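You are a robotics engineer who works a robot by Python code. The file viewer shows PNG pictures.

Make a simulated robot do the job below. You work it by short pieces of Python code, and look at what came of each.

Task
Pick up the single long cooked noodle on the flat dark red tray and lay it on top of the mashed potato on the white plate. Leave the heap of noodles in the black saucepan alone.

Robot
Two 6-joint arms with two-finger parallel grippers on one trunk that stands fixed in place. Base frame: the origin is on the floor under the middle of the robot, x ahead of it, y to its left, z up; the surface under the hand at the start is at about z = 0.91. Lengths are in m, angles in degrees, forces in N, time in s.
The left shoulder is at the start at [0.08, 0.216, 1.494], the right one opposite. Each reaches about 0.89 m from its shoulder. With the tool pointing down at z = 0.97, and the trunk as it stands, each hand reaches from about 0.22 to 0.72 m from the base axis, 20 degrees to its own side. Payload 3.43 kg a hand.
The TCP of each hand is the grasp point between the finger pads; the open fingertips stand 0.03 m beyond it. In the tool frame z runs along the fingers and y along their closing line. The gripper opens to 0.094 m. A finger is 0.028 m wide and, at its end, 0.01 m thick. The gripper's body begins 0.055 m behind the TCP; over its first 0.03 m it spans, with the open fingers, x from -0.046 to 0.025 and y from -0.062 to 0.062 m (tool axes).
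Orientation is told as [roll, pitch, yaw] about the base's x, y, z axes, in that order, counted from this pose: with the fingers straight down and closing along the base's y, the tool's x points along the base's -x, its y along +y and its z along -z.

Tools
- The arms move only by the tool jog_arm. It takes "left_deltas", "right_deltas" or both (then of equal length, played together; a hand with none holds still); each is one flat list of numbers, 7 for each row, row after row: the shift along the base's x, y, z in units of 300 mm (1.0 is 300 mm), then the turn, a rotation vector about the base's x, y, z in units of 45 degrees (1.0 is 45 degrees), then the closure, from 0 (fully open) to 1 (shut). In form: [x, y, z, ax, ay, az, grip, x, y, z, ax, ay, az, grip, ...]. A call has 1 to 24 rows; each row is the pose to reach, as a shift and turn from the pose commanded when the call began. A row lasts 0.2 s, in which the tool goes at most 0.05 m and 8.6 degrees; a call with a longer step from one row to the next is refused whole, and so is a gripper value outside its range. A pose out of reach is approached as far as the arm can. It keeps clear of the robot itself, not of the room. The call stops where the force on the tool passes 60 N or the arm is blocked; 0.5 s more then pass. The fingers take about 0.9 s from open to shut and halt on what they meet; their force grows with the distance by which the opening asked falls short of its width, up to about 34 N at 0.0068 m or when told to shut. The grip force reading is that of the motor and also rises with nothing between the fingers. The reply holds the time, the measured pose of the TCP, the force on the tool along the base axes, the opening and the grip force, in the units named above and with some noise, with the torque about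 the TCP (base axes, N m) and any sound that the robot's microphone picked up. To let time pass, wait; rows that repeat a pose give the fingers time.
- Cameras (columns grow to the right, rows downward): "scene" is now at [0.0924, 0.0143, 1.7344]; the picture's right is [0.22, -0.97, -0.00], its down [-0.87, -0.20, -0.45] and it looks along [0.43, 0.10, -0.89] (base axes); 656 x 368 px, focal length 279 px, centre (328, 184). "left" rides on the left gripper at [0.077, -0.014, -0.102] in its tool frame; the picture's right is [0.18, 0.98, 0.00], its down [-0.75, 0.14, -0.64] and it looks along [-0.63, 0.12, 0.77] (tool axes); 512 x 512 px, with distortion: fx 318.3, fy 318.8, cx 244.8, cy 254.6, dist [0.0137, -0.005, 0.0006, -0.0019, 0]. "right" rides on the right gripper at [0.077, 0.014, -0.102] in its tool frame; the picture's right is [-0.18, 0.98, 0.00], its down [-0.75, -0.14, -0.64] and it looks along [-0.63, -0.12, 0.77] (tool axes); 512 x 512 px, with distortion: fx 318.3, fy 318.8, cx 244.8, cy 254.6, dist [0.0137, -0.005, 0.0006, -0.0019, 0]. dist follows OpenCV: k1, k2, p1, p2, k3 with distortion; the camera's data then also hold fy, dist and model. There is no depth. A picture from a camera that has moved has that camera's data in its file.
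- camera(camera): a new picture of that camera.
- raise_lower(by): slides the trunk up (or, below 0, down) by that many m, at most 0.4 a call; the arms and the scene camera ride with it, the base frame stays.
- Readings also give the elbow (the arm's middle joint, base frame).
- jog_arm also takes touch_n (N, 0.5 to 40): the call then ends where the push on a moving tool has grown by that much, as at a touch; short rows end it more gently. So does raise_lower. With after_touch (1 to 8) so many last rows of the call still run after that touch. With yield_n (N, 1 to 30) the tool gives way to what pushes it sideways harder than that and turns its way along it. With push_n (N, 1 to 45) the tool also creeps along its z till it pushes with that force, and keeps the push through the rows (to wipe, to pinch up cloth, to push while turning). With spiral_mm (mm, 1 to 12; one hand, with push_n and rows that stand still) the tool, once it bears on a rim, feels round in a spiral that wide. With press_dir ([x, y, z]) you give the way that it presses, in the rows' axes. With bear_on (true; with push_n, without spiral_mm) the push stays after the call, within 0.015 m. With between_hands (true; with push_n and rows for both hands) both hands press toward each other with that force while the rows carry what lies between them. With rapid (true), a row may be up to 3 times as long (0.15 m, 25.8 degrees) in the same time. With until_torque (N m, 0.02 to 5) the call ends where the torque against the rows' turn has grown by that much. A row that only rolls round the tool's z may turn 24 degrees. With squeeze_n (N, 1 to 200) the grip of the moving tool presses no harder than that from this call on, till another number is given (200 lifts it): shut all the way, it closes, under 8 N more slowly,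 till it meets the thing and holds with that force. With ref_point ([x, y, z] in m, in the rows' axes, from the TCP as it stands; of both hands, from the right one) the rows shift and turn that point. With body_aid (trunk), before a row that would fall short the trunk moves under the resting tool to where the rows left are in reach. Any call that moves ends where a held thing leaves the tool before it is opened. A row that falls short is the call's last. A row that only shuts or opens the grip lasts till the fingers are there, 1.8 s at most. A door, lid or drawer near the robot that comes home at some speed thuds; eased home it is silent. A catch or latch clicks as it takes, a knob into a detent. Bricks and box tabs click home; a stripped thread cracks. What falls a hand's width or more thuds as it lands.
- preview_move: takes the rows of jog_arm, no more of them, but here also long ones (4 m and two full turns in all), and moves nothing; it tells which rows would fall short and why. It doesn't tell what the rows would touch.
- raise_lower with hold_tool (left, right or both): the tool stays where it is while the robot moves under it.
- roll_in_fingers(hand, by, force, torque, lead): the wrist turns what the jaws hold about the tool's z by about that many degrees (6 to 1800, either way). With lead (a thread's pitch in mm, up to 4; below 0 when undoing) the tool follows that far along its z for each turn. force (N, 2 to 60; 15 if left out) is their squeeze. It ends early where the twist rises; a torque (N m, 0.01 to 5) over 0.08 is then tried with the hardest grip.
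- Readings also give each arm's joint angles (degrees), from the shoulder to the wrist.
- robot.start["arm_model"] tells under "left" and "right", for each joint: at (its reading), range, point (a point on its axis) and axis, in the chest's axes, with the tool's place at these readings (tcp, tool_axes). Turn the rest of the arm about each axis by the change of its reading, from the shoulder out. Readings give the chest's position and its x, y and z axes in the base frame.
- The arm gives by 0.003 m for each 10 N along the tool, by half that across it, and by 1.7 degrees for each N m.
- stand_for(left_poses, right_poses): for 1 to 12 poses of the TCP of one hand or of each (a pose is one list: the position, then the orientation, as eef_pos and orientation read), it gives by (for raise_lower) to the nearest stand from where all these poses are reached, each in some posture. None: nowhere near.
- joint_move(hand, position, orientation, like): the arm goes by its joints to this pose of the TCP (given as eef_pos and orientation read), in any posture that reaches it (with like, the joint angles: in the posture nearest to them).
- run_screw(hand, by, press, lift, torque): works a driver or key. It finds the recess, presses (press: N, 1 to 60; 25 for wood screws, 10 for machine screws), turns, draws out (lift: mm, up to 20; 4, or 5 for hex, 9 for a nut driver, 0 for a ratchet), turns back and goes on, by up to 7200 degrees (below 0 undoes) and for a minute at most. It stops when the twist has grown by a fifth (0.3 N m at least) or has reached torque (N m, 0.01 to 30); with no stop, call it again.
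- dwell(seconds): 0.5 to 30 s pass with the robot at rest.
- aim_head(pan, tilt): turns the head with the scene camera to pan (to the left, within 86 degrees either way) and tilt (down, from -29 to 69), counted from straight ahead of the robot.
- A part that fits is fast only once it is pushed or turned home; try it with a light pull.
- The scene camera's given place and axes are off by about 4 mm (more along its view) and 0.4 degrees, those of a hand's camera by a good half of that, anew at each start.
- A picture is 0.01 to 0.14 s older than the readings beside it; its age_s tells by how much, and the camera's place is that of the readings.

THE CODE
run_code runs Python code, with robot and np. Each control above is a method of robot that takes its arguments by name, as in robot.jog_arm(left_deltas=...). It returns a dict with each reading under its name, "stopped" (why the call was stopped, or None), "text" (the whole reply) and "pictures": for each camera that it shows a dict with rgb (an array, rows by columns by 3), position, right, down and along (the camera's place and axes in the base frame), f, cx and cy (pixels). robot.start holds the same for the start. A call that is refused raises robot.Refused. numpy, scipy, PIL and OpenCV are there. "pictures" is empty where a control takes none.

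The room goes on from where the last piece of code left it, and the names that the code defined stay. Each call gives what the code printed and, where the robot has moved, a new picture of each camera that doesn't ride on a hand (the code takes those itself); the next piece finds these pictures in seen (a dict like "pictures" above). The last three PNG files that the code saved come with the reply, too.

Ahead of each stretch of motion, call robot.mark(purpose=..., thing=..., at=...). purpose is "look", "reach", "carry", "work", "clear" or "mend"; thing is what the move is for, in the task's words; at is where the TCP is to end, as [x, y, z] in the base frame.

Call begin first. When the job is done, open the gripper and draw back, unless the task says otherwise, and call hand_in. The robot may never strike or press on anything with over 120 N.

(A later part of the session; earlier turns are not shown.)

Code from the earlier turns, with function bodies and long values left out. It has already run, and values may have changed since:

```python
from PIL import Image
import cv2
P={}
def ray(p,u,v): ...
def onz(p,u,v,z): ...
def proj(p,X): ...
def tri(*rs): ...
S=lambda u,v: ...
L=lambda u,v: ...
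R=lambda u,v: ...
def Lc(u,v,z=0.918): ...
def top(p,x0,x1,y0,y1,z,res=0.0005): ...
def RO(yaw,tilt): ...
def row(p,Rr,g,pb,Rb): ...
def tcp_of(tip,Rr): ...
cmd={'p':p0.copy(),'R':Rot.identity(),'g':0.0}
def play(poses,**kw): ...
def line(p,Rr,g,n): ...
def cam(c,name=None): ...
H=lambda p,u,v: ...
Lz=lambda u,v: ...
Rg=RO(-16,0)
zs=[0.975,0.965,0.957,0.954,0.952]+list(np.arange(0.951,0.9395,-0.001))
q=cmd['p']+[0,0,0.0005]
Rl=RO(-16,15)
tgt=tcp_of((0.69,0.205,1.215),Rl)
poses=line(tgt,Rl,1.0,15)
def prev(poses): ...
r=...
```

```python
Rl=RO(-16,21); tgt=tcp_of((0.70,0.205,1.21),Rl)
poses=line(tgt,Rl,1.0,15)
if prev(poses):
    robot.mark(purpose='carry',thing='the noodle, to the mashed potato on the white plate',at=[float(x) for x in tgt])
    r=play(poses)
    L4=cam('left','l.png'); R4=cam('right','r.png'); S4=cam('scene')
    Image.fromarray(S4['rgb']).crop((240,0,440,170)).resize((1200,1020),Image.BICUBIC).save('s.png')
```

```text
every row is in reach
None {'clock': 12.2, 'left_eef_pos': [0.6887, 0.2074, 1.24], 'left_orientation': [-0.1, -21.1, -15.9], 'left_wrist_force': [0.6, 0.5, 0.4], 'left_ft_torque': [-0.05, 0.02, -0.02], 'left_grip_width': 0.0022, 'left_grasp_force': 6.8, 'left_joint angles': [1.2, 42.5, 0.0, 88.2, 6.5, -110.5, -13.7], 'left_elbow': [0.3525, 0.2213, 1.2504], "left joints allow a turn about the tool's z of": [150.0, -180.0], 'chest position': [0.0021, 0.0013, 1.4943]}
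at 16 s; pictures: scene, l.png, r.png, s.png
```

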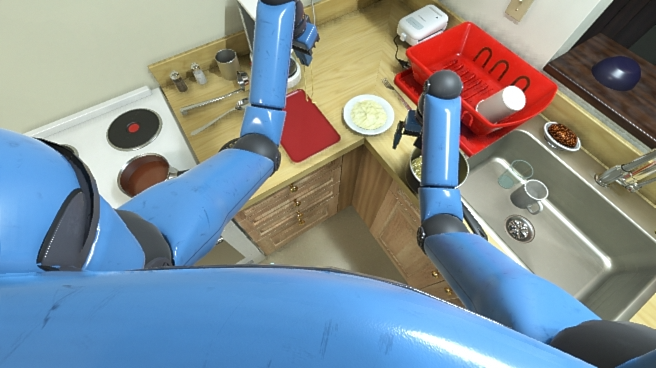

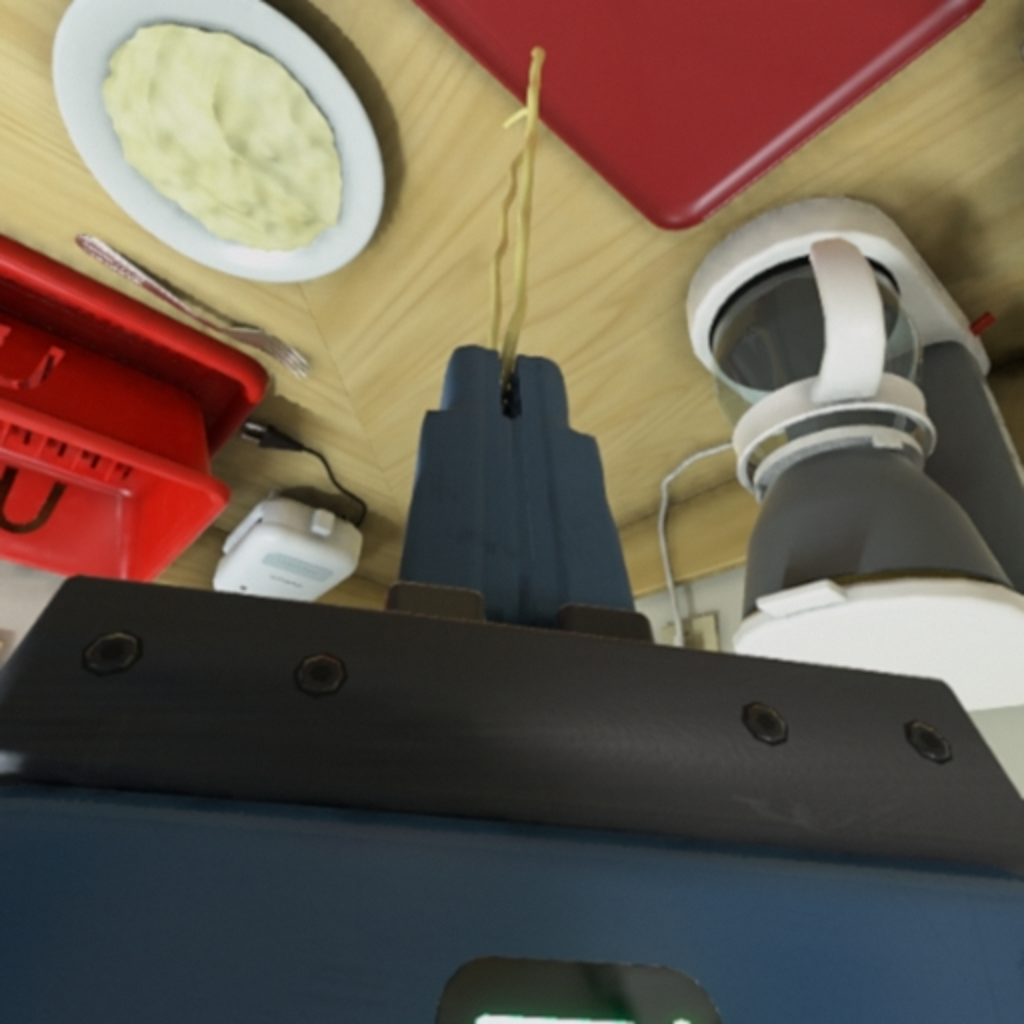

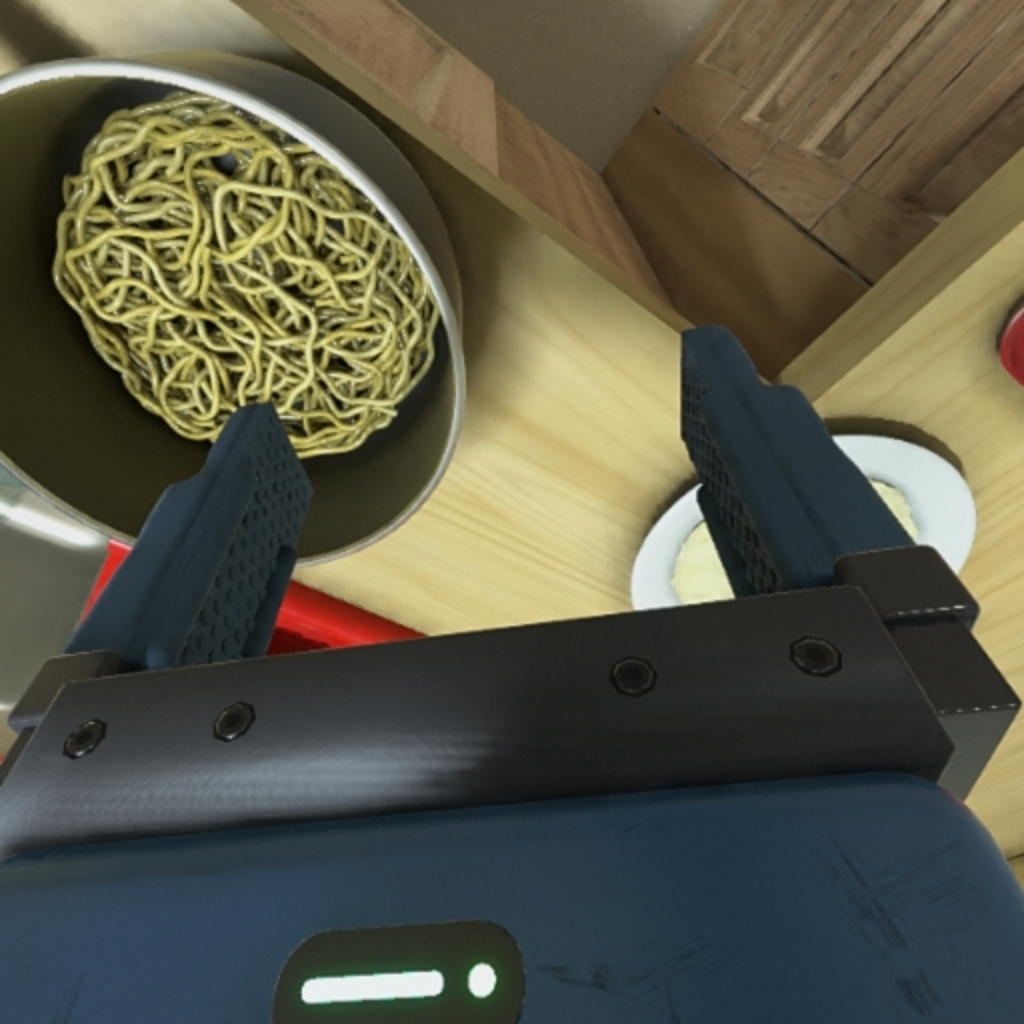

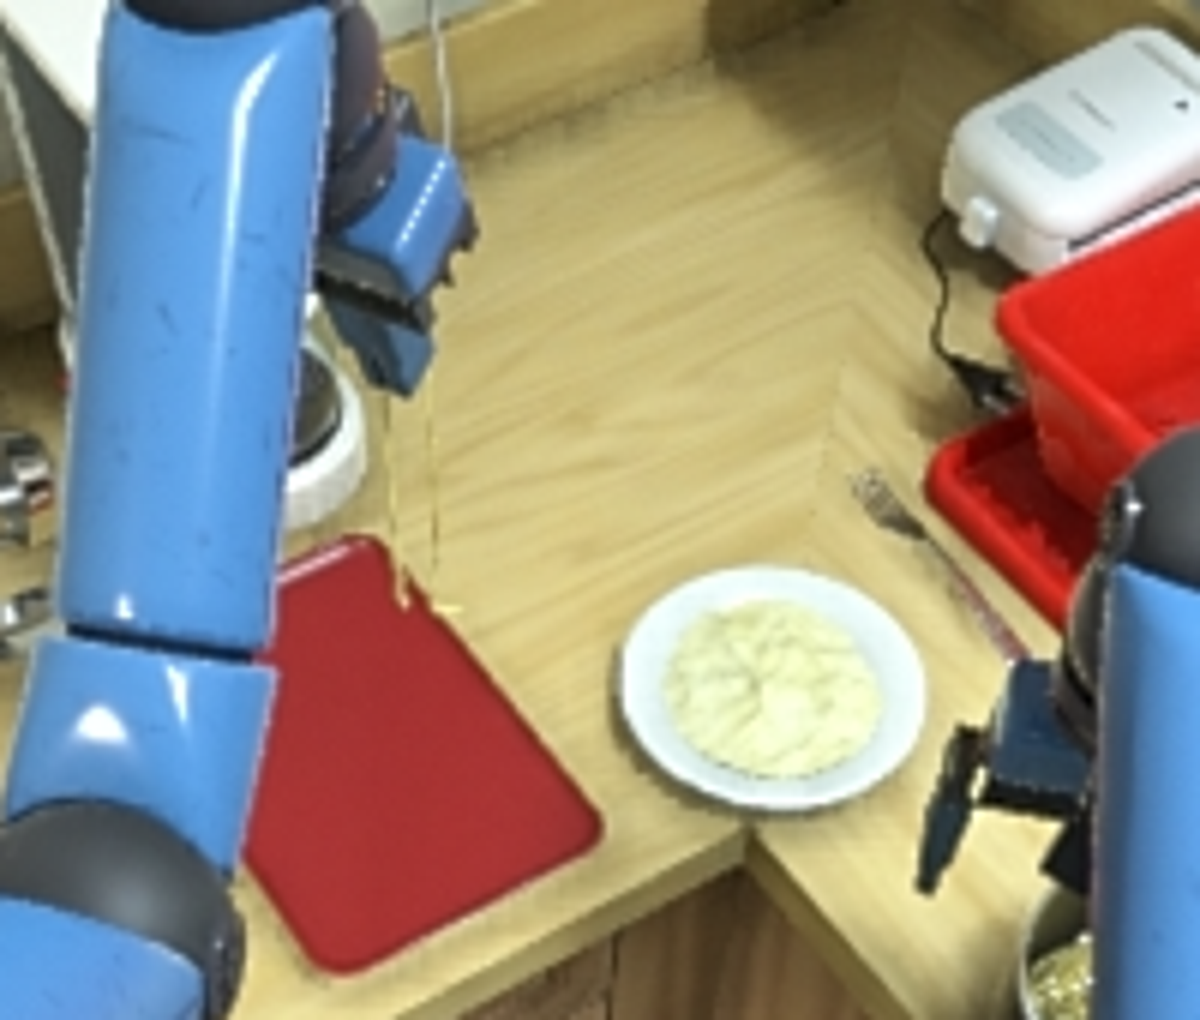

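```python
S2=lambda p,u,v:ray(p,240+(u+.5)/6-.5,(v+.5)/6-.5)
print('short end',tri(S2(S4,405,606),H(L4,538,50)))
print('long end',tri(S2(S4,462,610),H(L4,505,127)))
print('long knee',tri(S2(S4,435,606),H(L4,526,110)))
from scipy.optimize import least_squares
def contour(p,seed,kind):
    rgb=cv2.GaussianBlur(p['rgb'],(0,0),0.6).astype(int)
    white=((rgb[...,2]>150)&(rgb[...,2]>=rgb[...,0]-12)).astype(np.uint8)
    n,lab=cv2.connectedComponents(white)
    m=(lab==lab[seed[1],seed[0]]).astype(np.uint8)
    cs,h=cv2.findContours(m,cv2.RETR_CCOMP,cv2.CHAIN_APPROX_NONE)
    cs=sorted(cs,key=len,reverse=True)
    c=cs[kind][:,0]; return c[c[:,1]>1]
for kind,lp,rp in [(0,[(2,146),(60,156),(120,183),(180,230),(230,290),(30,457),(60,472)],[(840,435),(880,436),(930,451),(965,485),(975,520),(965,560),(690,490),(650,530),(631,580)]),(1,[(5,201),(50,208),(100,225),(150,260),(190,305),(208,335),(10,395),(45,425),(85,444)],[(875,481),(903,495),(916,530),(700,524),(678,555),(672,585)])]:
    sets={'L4':[ray(L4,*q) for q in contour(L4,(180,95),kind)[::6]],'S':[ray(S4,*q) for q in contour(S4,(347,115),kind)[::4]],'L0':[L(*q) for q in lp],'R':[R(*q) for q in rp]}
    for names in [('L4','S'),('L4','R'),('L4','L0'),('L4','L0','R','S')]:
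        def f(x):
            return np.concatenate([np.array([np.linalg.norm((o+d*(x[2]-o[2])/d[2])[:2]-x[:2])-x[3] for o,d in sets[n]])/np.sqrt(len(sets[n])) for n in names])
        s_=least_squares(f,[.79,.02,.93,.08]); print(kind,names,s_.x.round(4),round(np.sqrt(2*s_.cost/len(names)),4))
print('crease',tri(S2(S4,755,680),H(L4,234,153)), tri(L(78,315),H(L4,217,105)),tri(L(103,357),H(L4,238,157)))
a=[top(p,0.68,0.9,-0.09,0.13,0.95,0.0004) for p in (P['left'],L4,S4)]
a=np.hstack(a).astype(float); a=np.clip((a-150)*2.4,0,255).astype(np.uint8)
Image.fromarray(a).save('t.png')
```

```text
short end (array([0.68079446, 0.21303456, 1.07840271]), [0.003577414857400396, 0.0035774148574005083])
long end (array([0.72877506, 0.19601014, 1.03139261]), [0.004696164226875342, 0.0046961642268752105])
long knee (array([0.71431295, 0.20658977, 1.04677275]), [0.004827640891951302, 0.004827640891951435])
0 ('L4', 'S') [0.78   0.0238 0.9546 0.0886] 0.0019
0 ('L4', 'R') [0.7998 0.0081 0.9295 0.0936] 0.0019
0 ('L4', 'L0') [0.7722 0.0338 0.9736 0.0832] 0.0006
0 ('L4', 'L0', 'R', 'S') [0.7983 0.0128 0.9318 0.0932] 0.0054
1 ('L4', 'S') [0.7826 0.0234 0.9482 0.0673] 0.0029
1 ('L4', 'R') [0.8007 0.0075 0.9231 0.0693] 0.0031
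1 ('L4', 'L0') [0.7798 0.0271 0.9564 0.0639] 0.0023
1 ('L4', 'L0', 'R', 'S') [0.8011 0.0121 0.9247 0.0699] 0.0059
crease (array([0.77335176, 0.03363647, 0.96391788]), [0.002216673834901918, 0.0022166738349023306]) (array([0.64514195, 0.15380976, 1.17710947]), [0.0031075656797734767, 0.003107565679773322]) (array([0.66289332, 0.14548608, 1.16082415]), [0.003413821164787201, 0.0034138211647872733])
at 16 s; pictures: t.png
```

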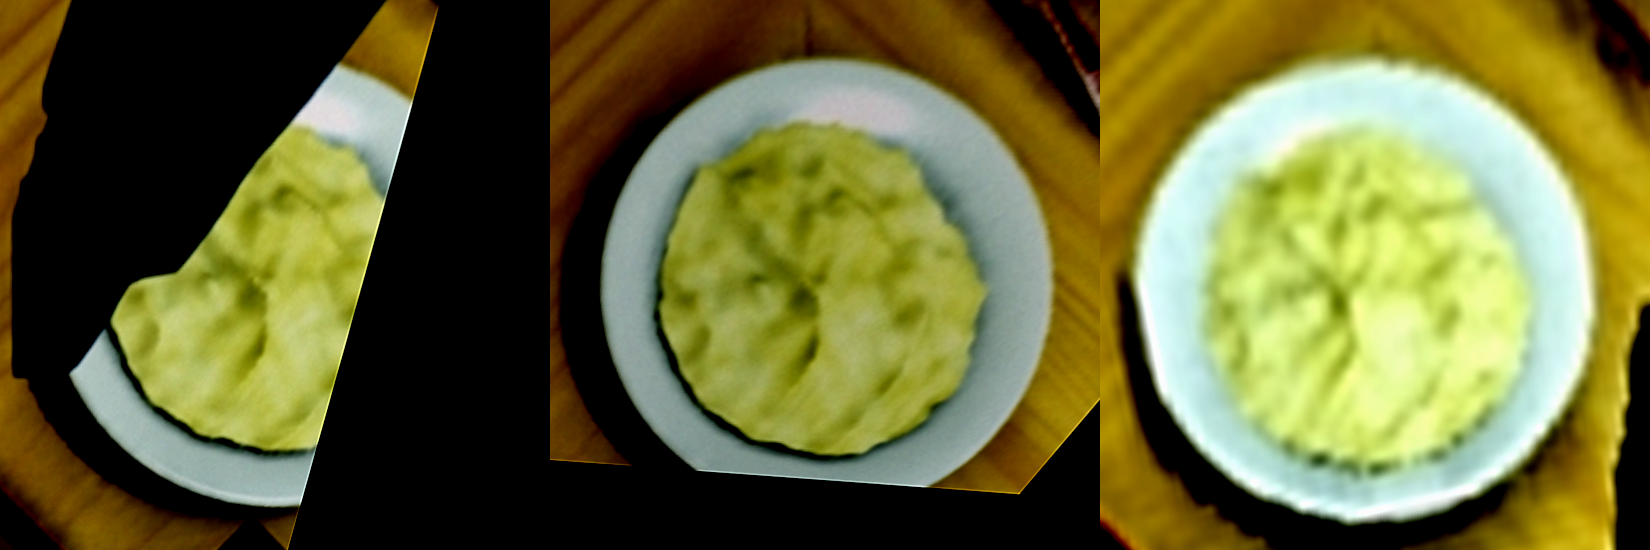

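```python
C=np.array([0.794,0.015]); U=np.array([np.cos(np.radians(-16)),np.sin(np.radians(-16))]); V=np.array([-U[1],U[0]])
Rl=RO(-16,21); tgt=tcp_of((*(C-0.017*U),1.168),Rl)
poses=line(tgt,Rl,1.0,12)
if prev(poses):
    robot.mark(purpose='carry',thing='the noodle, to the mashed potato on the white plate',at=[float(x) for x in tgt])
    r=play(poses)
    L5=cam('left','l.png'); R5=cam('right','r.png'); S5=cam('scene')
    Image.fromarray(S5['rgb']).crop((240,0,440,170)).resize((1200,1020),Image.BICUBIC).save('s.png')
```

```text
every row is in reach
None {'clock': 20.4, 'left_eef_pos': [0.765, 0.0199, 1.1973], 'left_orientation': [0.0, -20.9, -15.9], 'left_wrist_force': [-0.2, 0.0, -0.1], 'left_ft_torque': [-0.03, -0.04, -0.02], 'left_grip_width': 0.0022, 'left_grasp_force': 7.4, 'left_joint angles': [-15.8, 57.3, 0.0, 50.1, 0.1, -86.5, -0.1], 'left_elbow': [0.3932, 0.1252, 1.3318], "left joints allow a turn about the tool's z of": [170.0, -170.0], 'chest position': [0.0023, 0.001, 1.4943]}
at 22 s; pictures: scene, l.png, r.png, s.png
```

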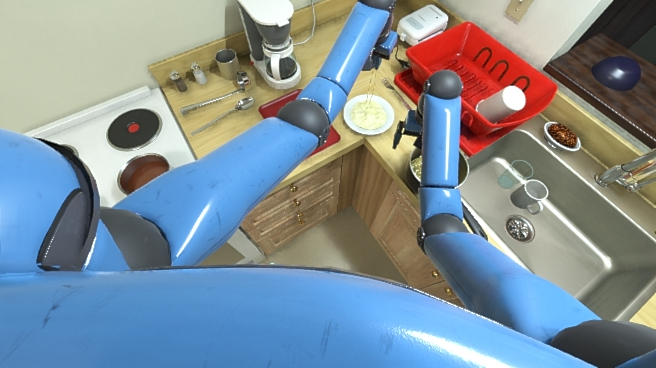

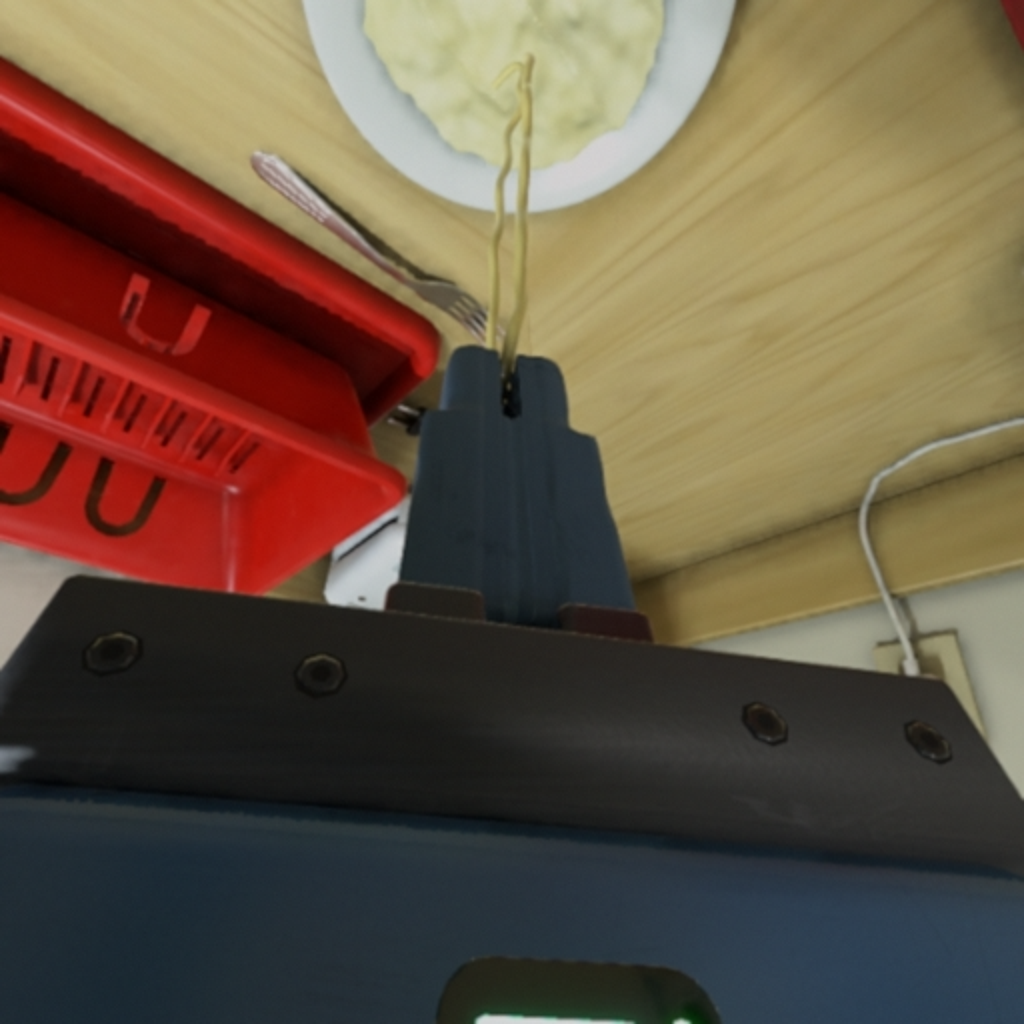

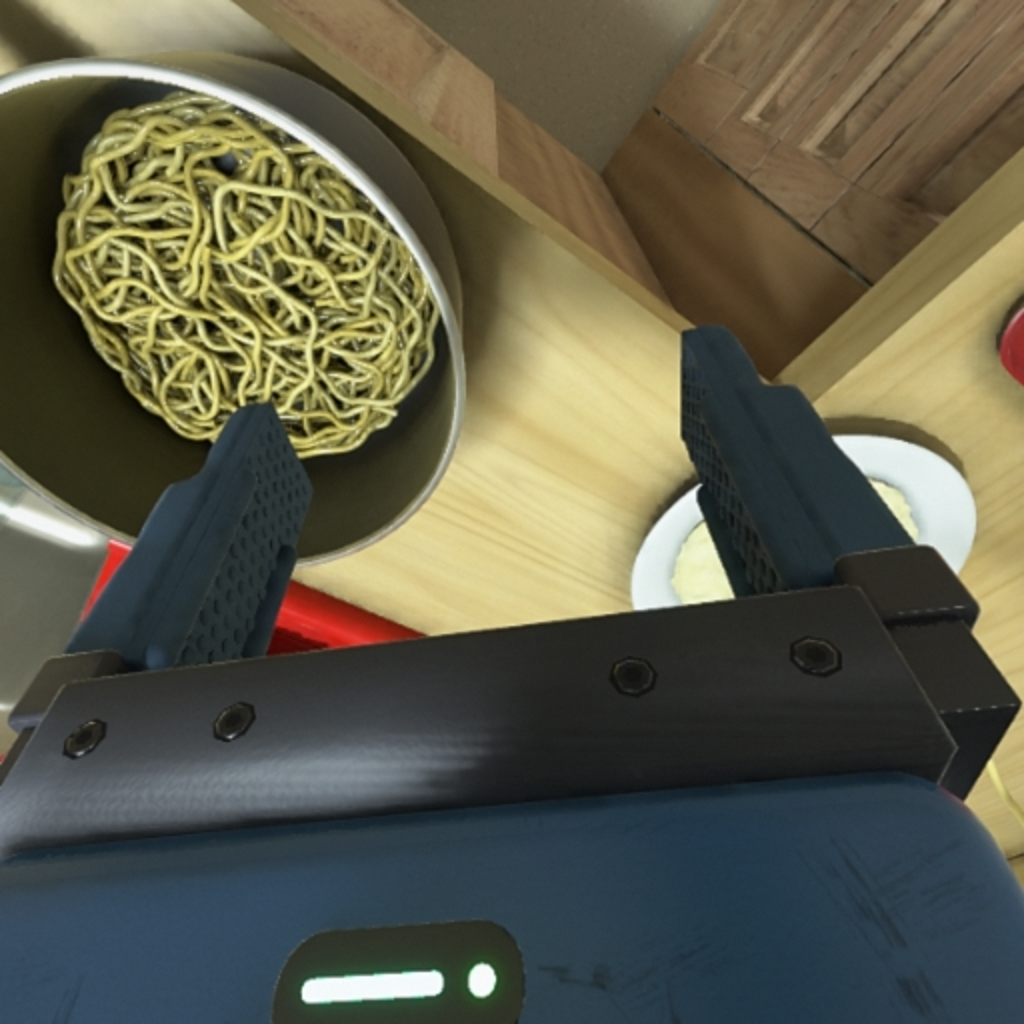

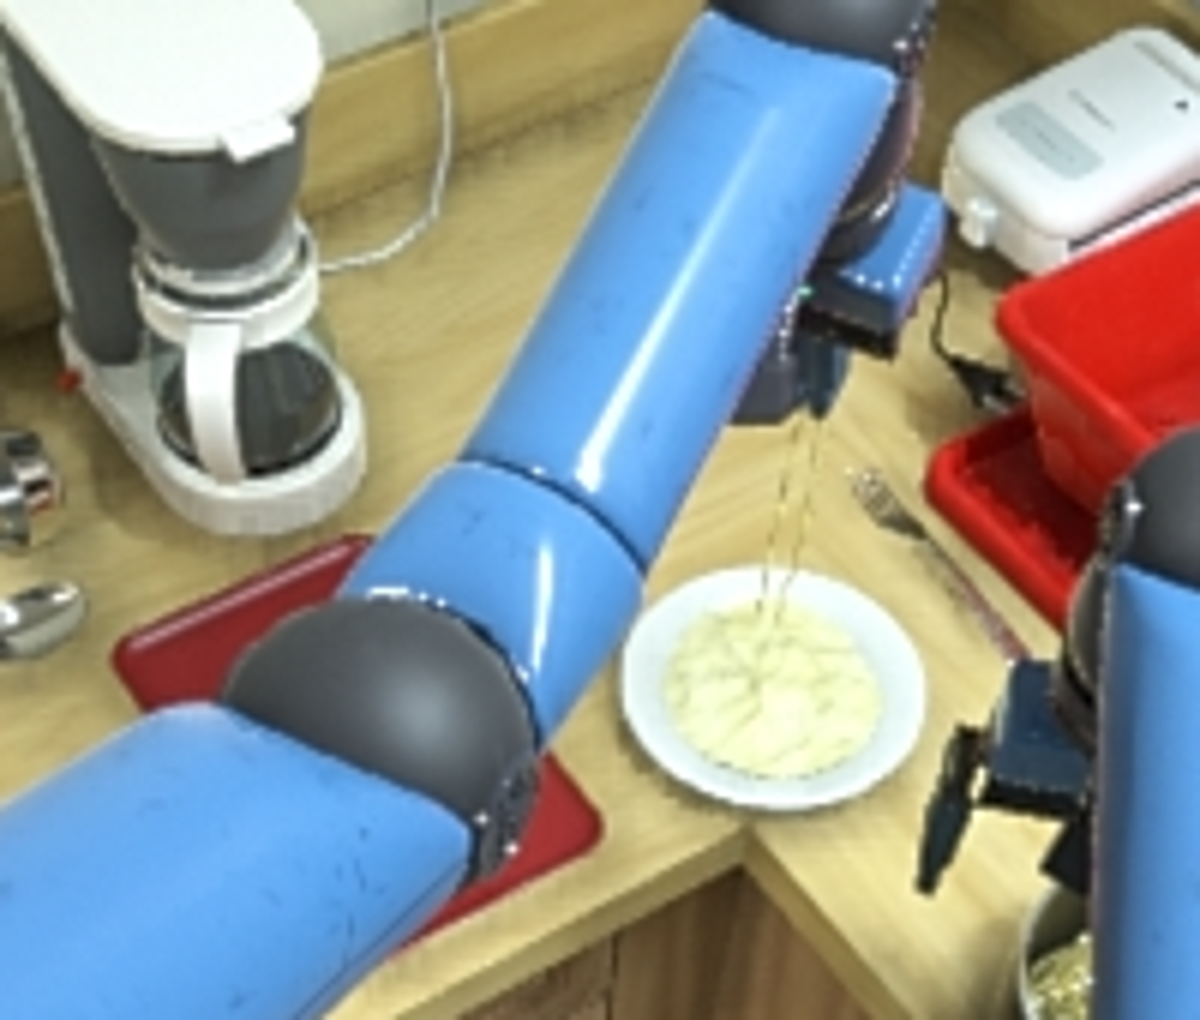

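```python
L5=cam('left')
def ncc(pa,pb,x,y,z,h=0.012):
    a=top(pa,x-h,x+h,y-h,y+h,z,0.0008).astype(float).mean(2);b=top(pb,x-h,x+h,y-h,y+h,z,0.0008).astype(float).mean(2)
    a-=a.mean();b-=b.mean();return (a*b).sum()/np.sqrt((a*a).sum()*(b*b).sum()+1e-9)
for u,v in [(575,28),(600,60),(570,100),(450,30),(440,70),(480,110),(600,100)]:
    zs=np.arange(0.91,0.98,0.001); sc=[]
    for z in zs:
        X=onz(L5,u/2,v/2,z); sc.append(ncc(L4,L5,*X))
    z=zs[np.argmax(sc)]; print((u,v),onz(L5,u/2,v/2,z).round(3),round(max(sc),2))
sets={'L4':[ray(L4,*q) for q in contour(L4,(180,95),0)[::6]],'L5':[H(L5,*q) for q in [(303,2),(320,70),(360,135),(420,185),(520,213),(600,192),(670,135),(720,60),(737,2)]]}
names=('L4','L5'); print(least_squares(f,[.79,.02,.93,.08]).x)
a=np.hstack([top(p,0.68,0.9,-0.09,0.13,0.94,0.0004) for p in (L4,L5)]).astype(float); a=np.clip((a-130)*2.4,0,255).astype(np.uint8)
Image.fromarray(a).save('t.png')
```

```text
(575, 28) [0.782 0.039 0.979] 0.29
(600, 60) [0.817 0.051 0.93 ] 0.31
(570, 100) [0.831 0.037 0.936] 0.94
(450, 30) [ 0.793 -0.015  0.945] 0.1
(440, 70) [ 0.814 -0.025  0.934] 0.91
(480, 110) [ 0.834 -0.008  0.933] 0.79
(600, 100) [0.832 0.052 0.935] 0.94
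[0.79555911 0.011704   0.93434282 0.09416629]
at 22 s; pictures: t.png
```

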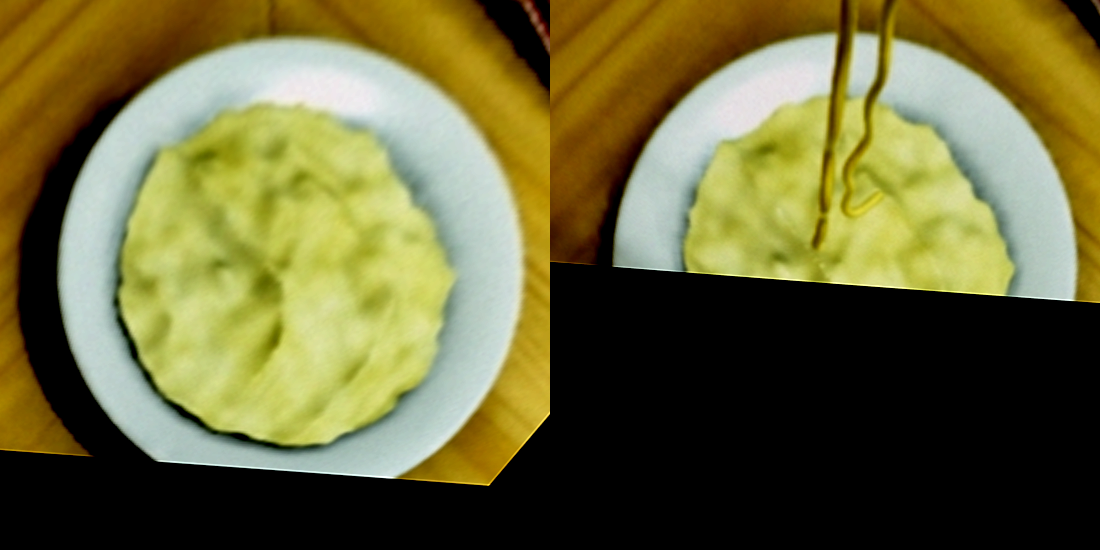

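```python
C=np.array([0.795,0.013])
def lay(t):
    th=2*np.pi*t
    xy=C+U*(-0.002-0.015*np.cos(th))+V*0.027*np.sin(th)
    z=1.138+(0.960-1.138)*t
    tilt=np.interp(t,[0,0.25,0.5,0.75,1],[22,28,37,41,41])
    Rr=RO(-16,tilt); return tcp_of((*xy,z),Rr),Rr,1.0
a0=lay(0)
first=[(cmd['p']+(a0[0]-cmd['p'])*k,RO(-16,21+k),1.0) for k in (0.2,0.5,0.78,1.0)]+[lay(t) for t in np.linspace(0,0.5,15)[1:]]
second=[lay(t) for t in np.linspace(0.5,1,15)[1:]]
ok2=prev(second)
if prev(first) and ok2:
    robot.mark(purpose='carry',thing='the noodle, laid on top of the mashed potato',at=[float(x) for x in second[-1][0]])
    r=play(first)
    L6=cam('left','l.png'); R6=cam('right'); S6=cam('scene')
    Image.fromarray(R6['rgb']).crop((300,180,512,360)).resize((1060,900),Image.BICUBIC).save('r.png')
    Image.fromarray(S6['rgb']).crop((320,60,420,150)).resize((1000,900),Image.BICUBIC).save('s.png')
```

```text
every row is in reach
every row is in reach
None {'clock': 25.9, 'left_eef_pos': [0.7885, 0.0132, 1.0739], 'left_orientation': [0.4, -37.0, -16.2], 'left_wrist_force': [0.1, 0.1, -0.5], 'left_ft_torque': [0.01, 0.01, 0.0], 'left_grip_width': 0.0022, 'left_grasp_force': 7.3, 'left_joint angles': [-16.0, 48.7, 0.0, 39.8, -0.3, -51.5, 0.2], 'left_elbow': [0.3655, 0.1346, 1.2827], "left joints allow a turn about the tool's z of": [170.0, -170.0], 'chest position': [0.0022, 0.001, 1.4943]}
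at 26 s; pictures: scene, l.png, r.png, s.png
```

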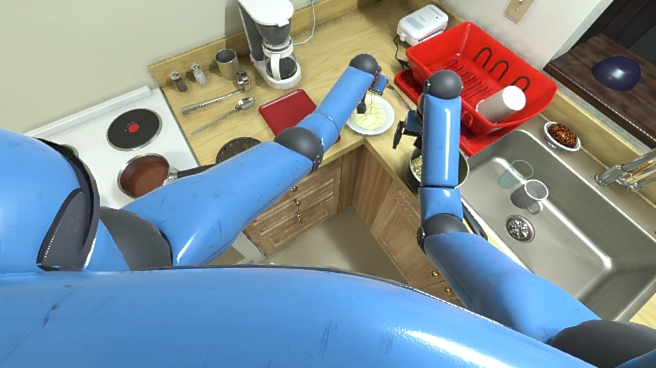

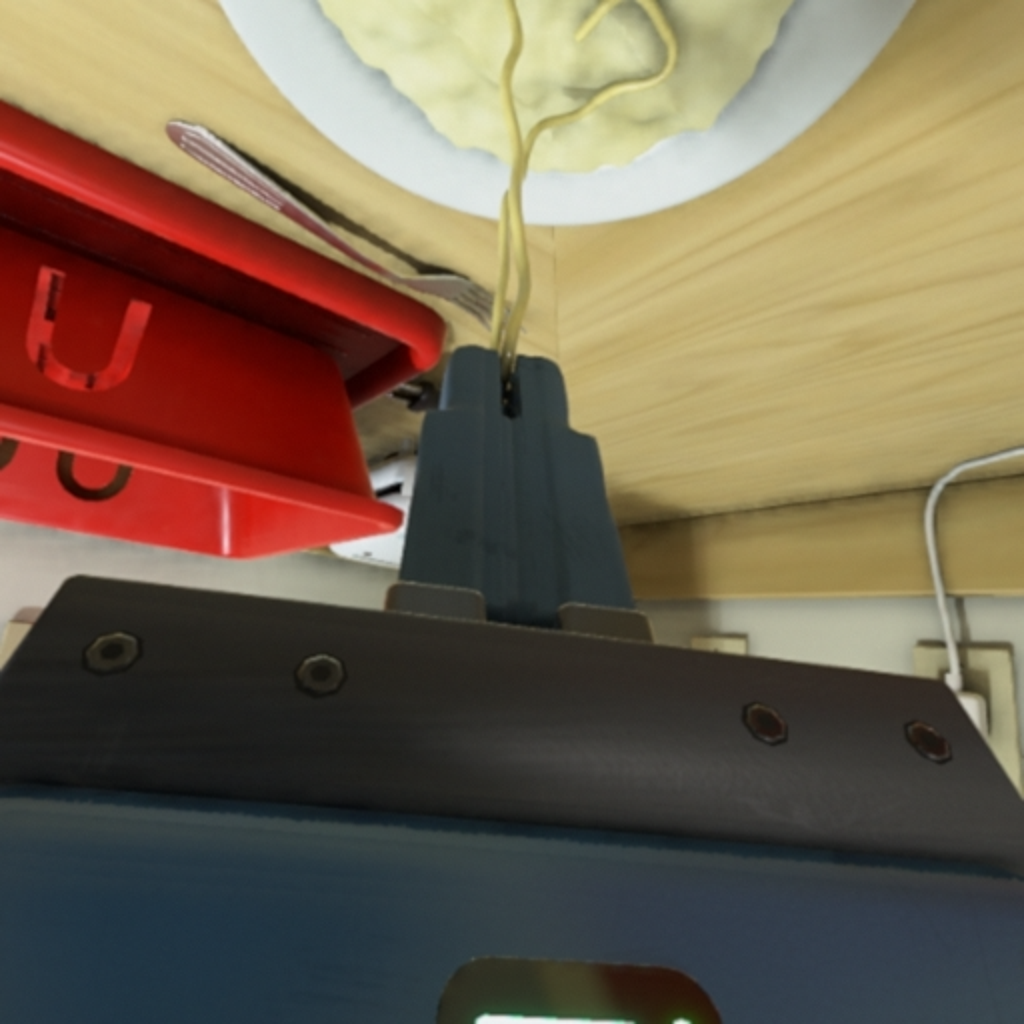

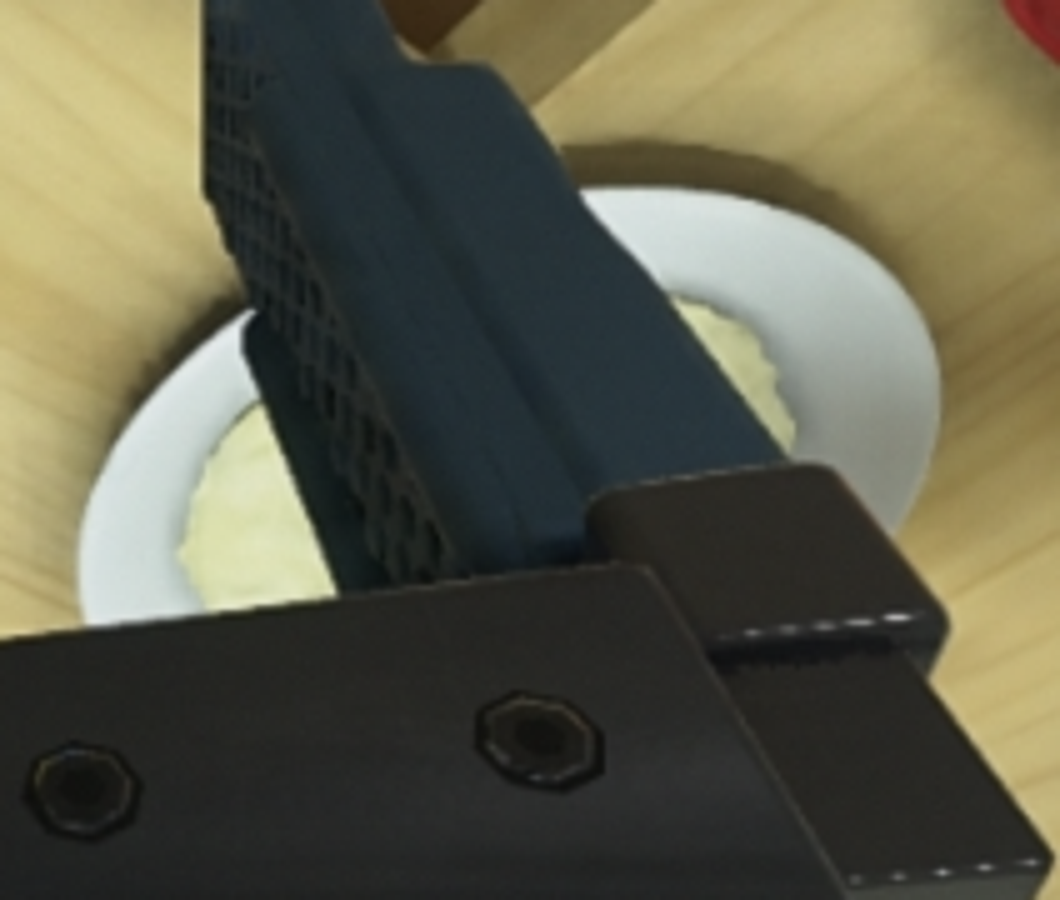

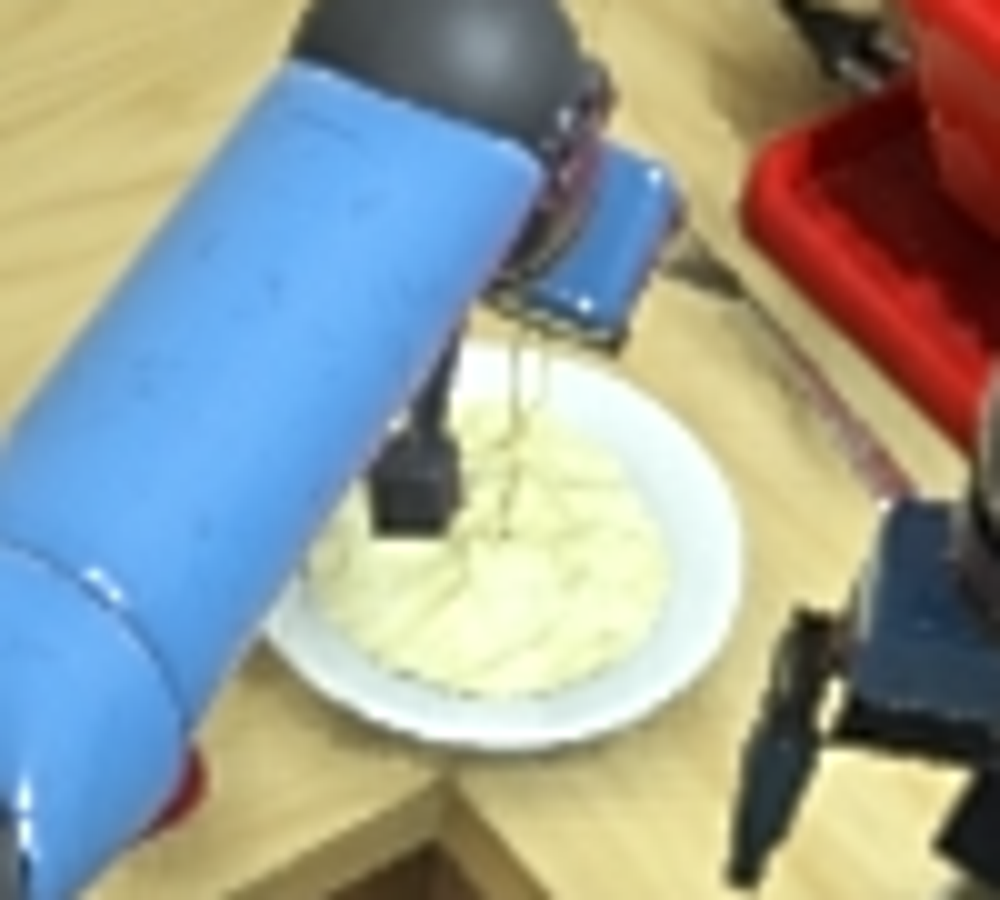

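```python
if prev(second):
    r=play(second)
    L7=cam('left','l.png'); R7=cam('right'); S7=cam('scene')
    Image.fromarray(R7['rgb']).crop((300,180,512,360)).resize((1060,900),Image.BICUBIC).save('r.png')
    Image.fromarray(S7['rgb']).crop((320,60,420,150)).resize((1000,900),Image.BICUBIC).save('s.png')
```

```text
every row is in reach
None {'clock': 29.3, 'left_eef_pos': [0.7587, 0.0235, 0.9841], 'left_orientation': [0.0, -40.8, -16.0], 'left_wrist_force': [0.5, 0.3, 0.0], 'left_ft_torque': [0.01, 0.01, 0.01], 'left_grip_width': 0.0022, 'left_grasp_force': 6.8, 'left_joint angles': [-15.9, 42.7, 0.0, 33.1, 0.0, -34.9, -0.1], 'left_elbow': [0.3438, 0.1411, 1.254], "left joints allow a turn about the tool's z of": [170.0, -170.0], 'chest position': [0.0022, 0.0011, 1.4943]}
at 29 s; pictures: scene, l.png, r.png, s.png
```

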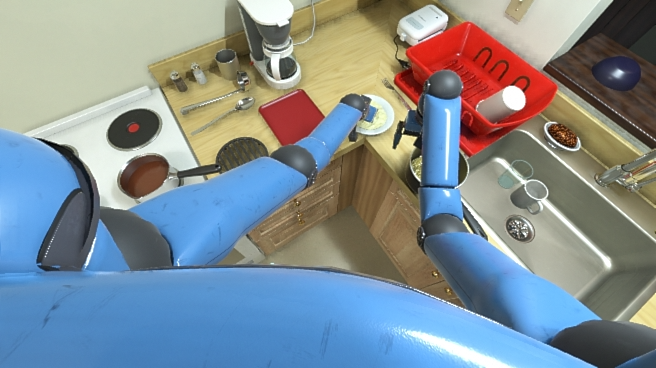

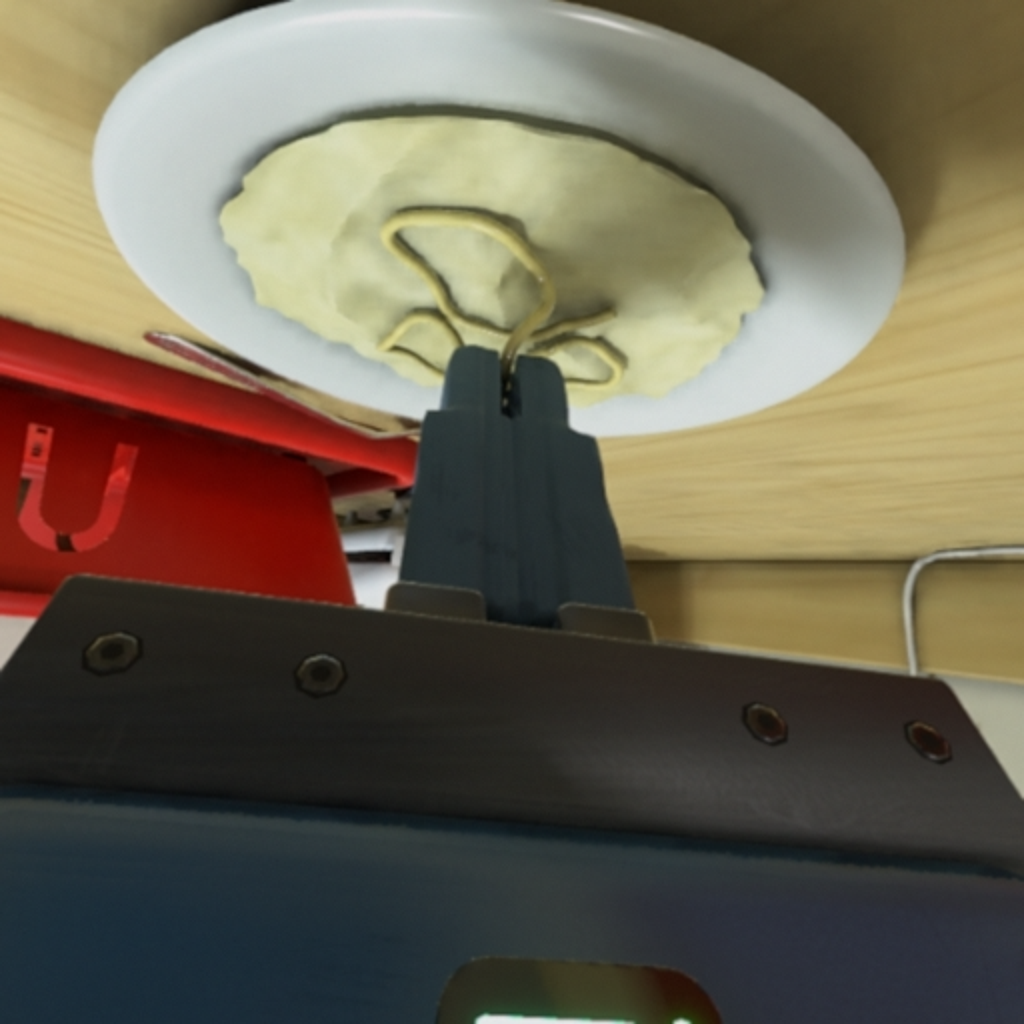

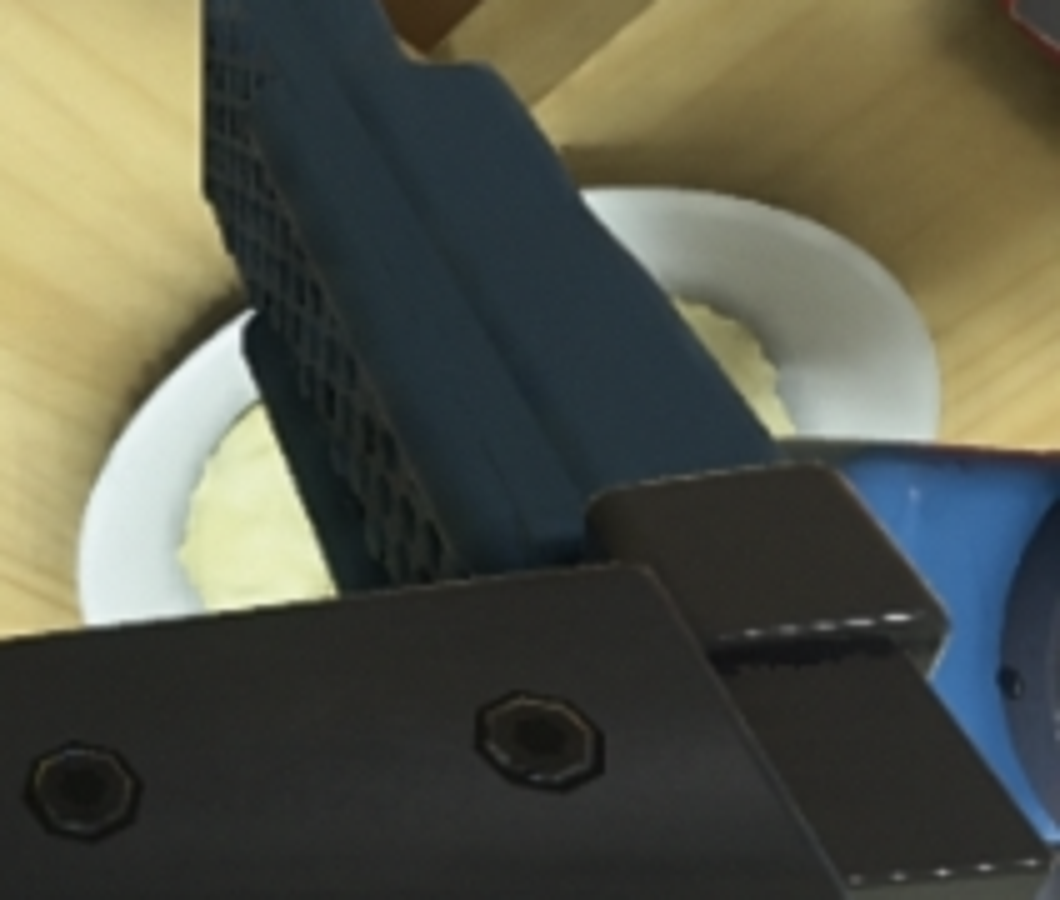

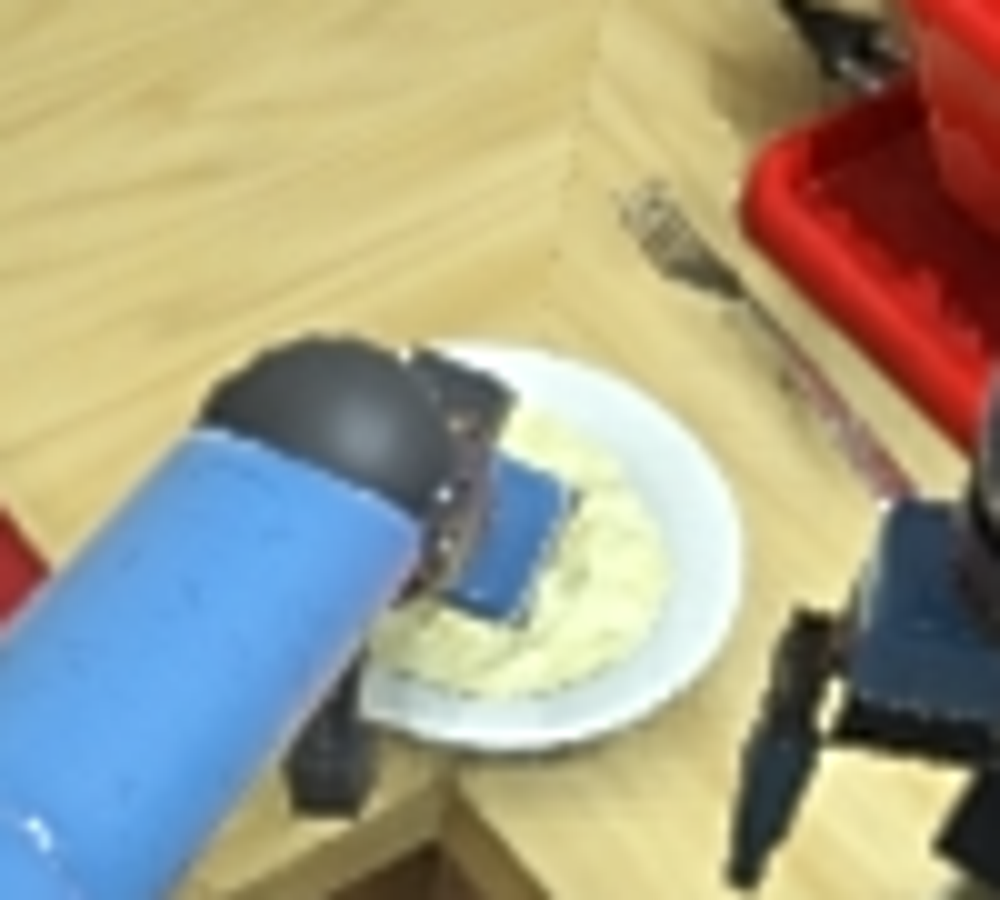

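```python
q=cmd['p'].copy();Rr=cmd['R']
robot.mark(purpose='clear',thing='the noodle on the mashed potato',at=[float(x) for x in q+[0,0,-0.005]])
r=play([(q+[0,0,-0.003],Rr,1.0),(q+[0,0,-0.005],Rr,0.85),(q+[0,0,-0.005],Rr,0.55)])
L8=cam('left','l.png')
```

```text
None {'clock': 30.3, 'left_eef_pos': [0.7598, 0.0227, 0.9788], 'left_orientation': [-0.1, -40.8, -15.9], 'left_wrist_force': [-0.1, -1.2, 0.3], 'left_ft_torque': [0.01, -0.01, 0.0], 'left_grip_width': 0.0425, 'left_grasp_force': 0.0, 'left_joint angles': [-15.9, 43.8, 0.0, 29.9, 0.0, -32.8, 0.0], 'left_elbow': [0.3485, 0.1381, 1.2592], "left joints allow a turn about the tool's z of": [170.0, -170.0], 'chest position': [0.0022, 0.0011, 1.4943]}
at 30 s; pictures: scene, l.png
```

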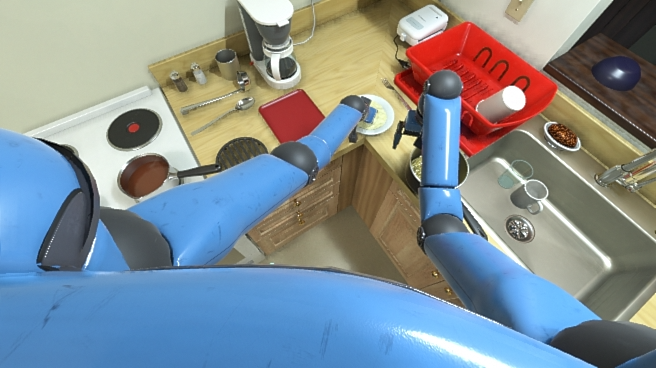

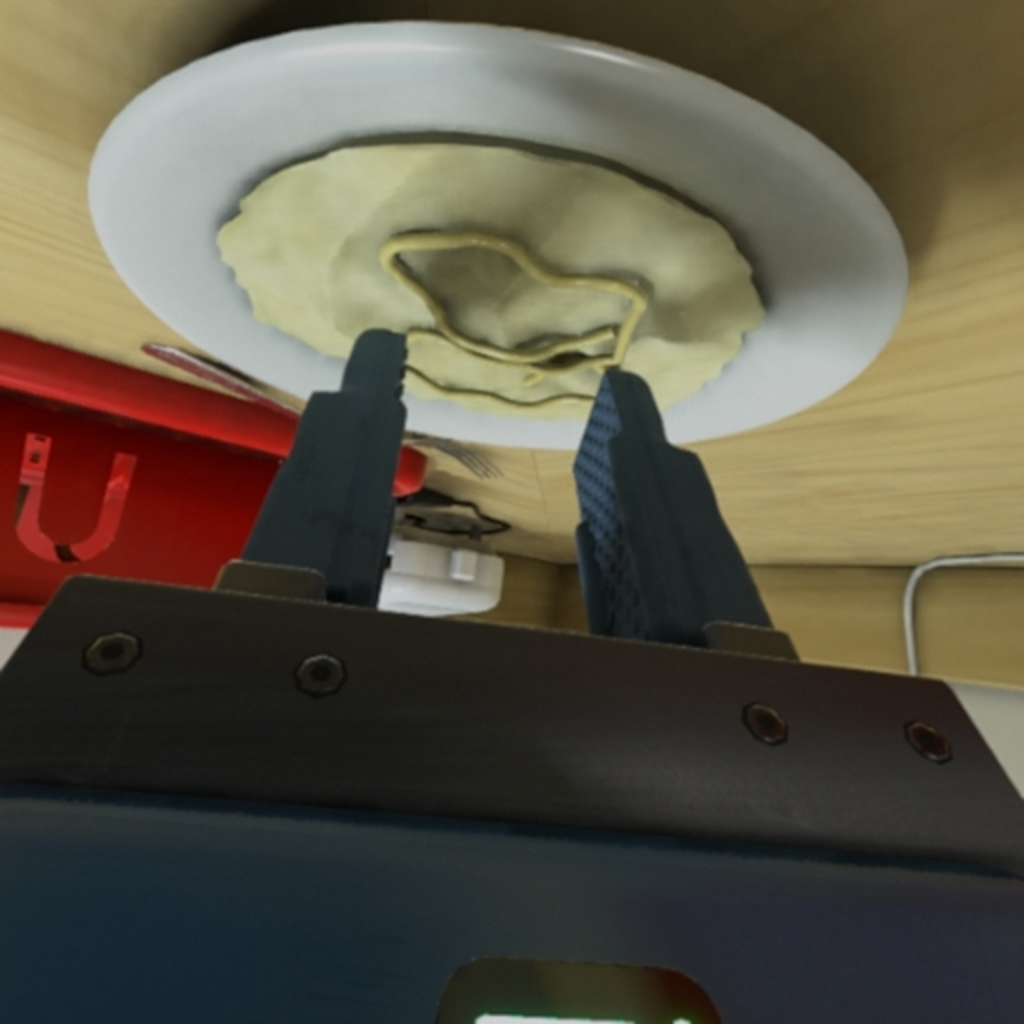

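```python
L8=cam('left')
Image.fromarray(L8['rgb']).crop((170,100,350,250)).resize((1080,900),Image.BICUBIC).save('l.png')
```

```text
at 30 s; pictures: l.png
```

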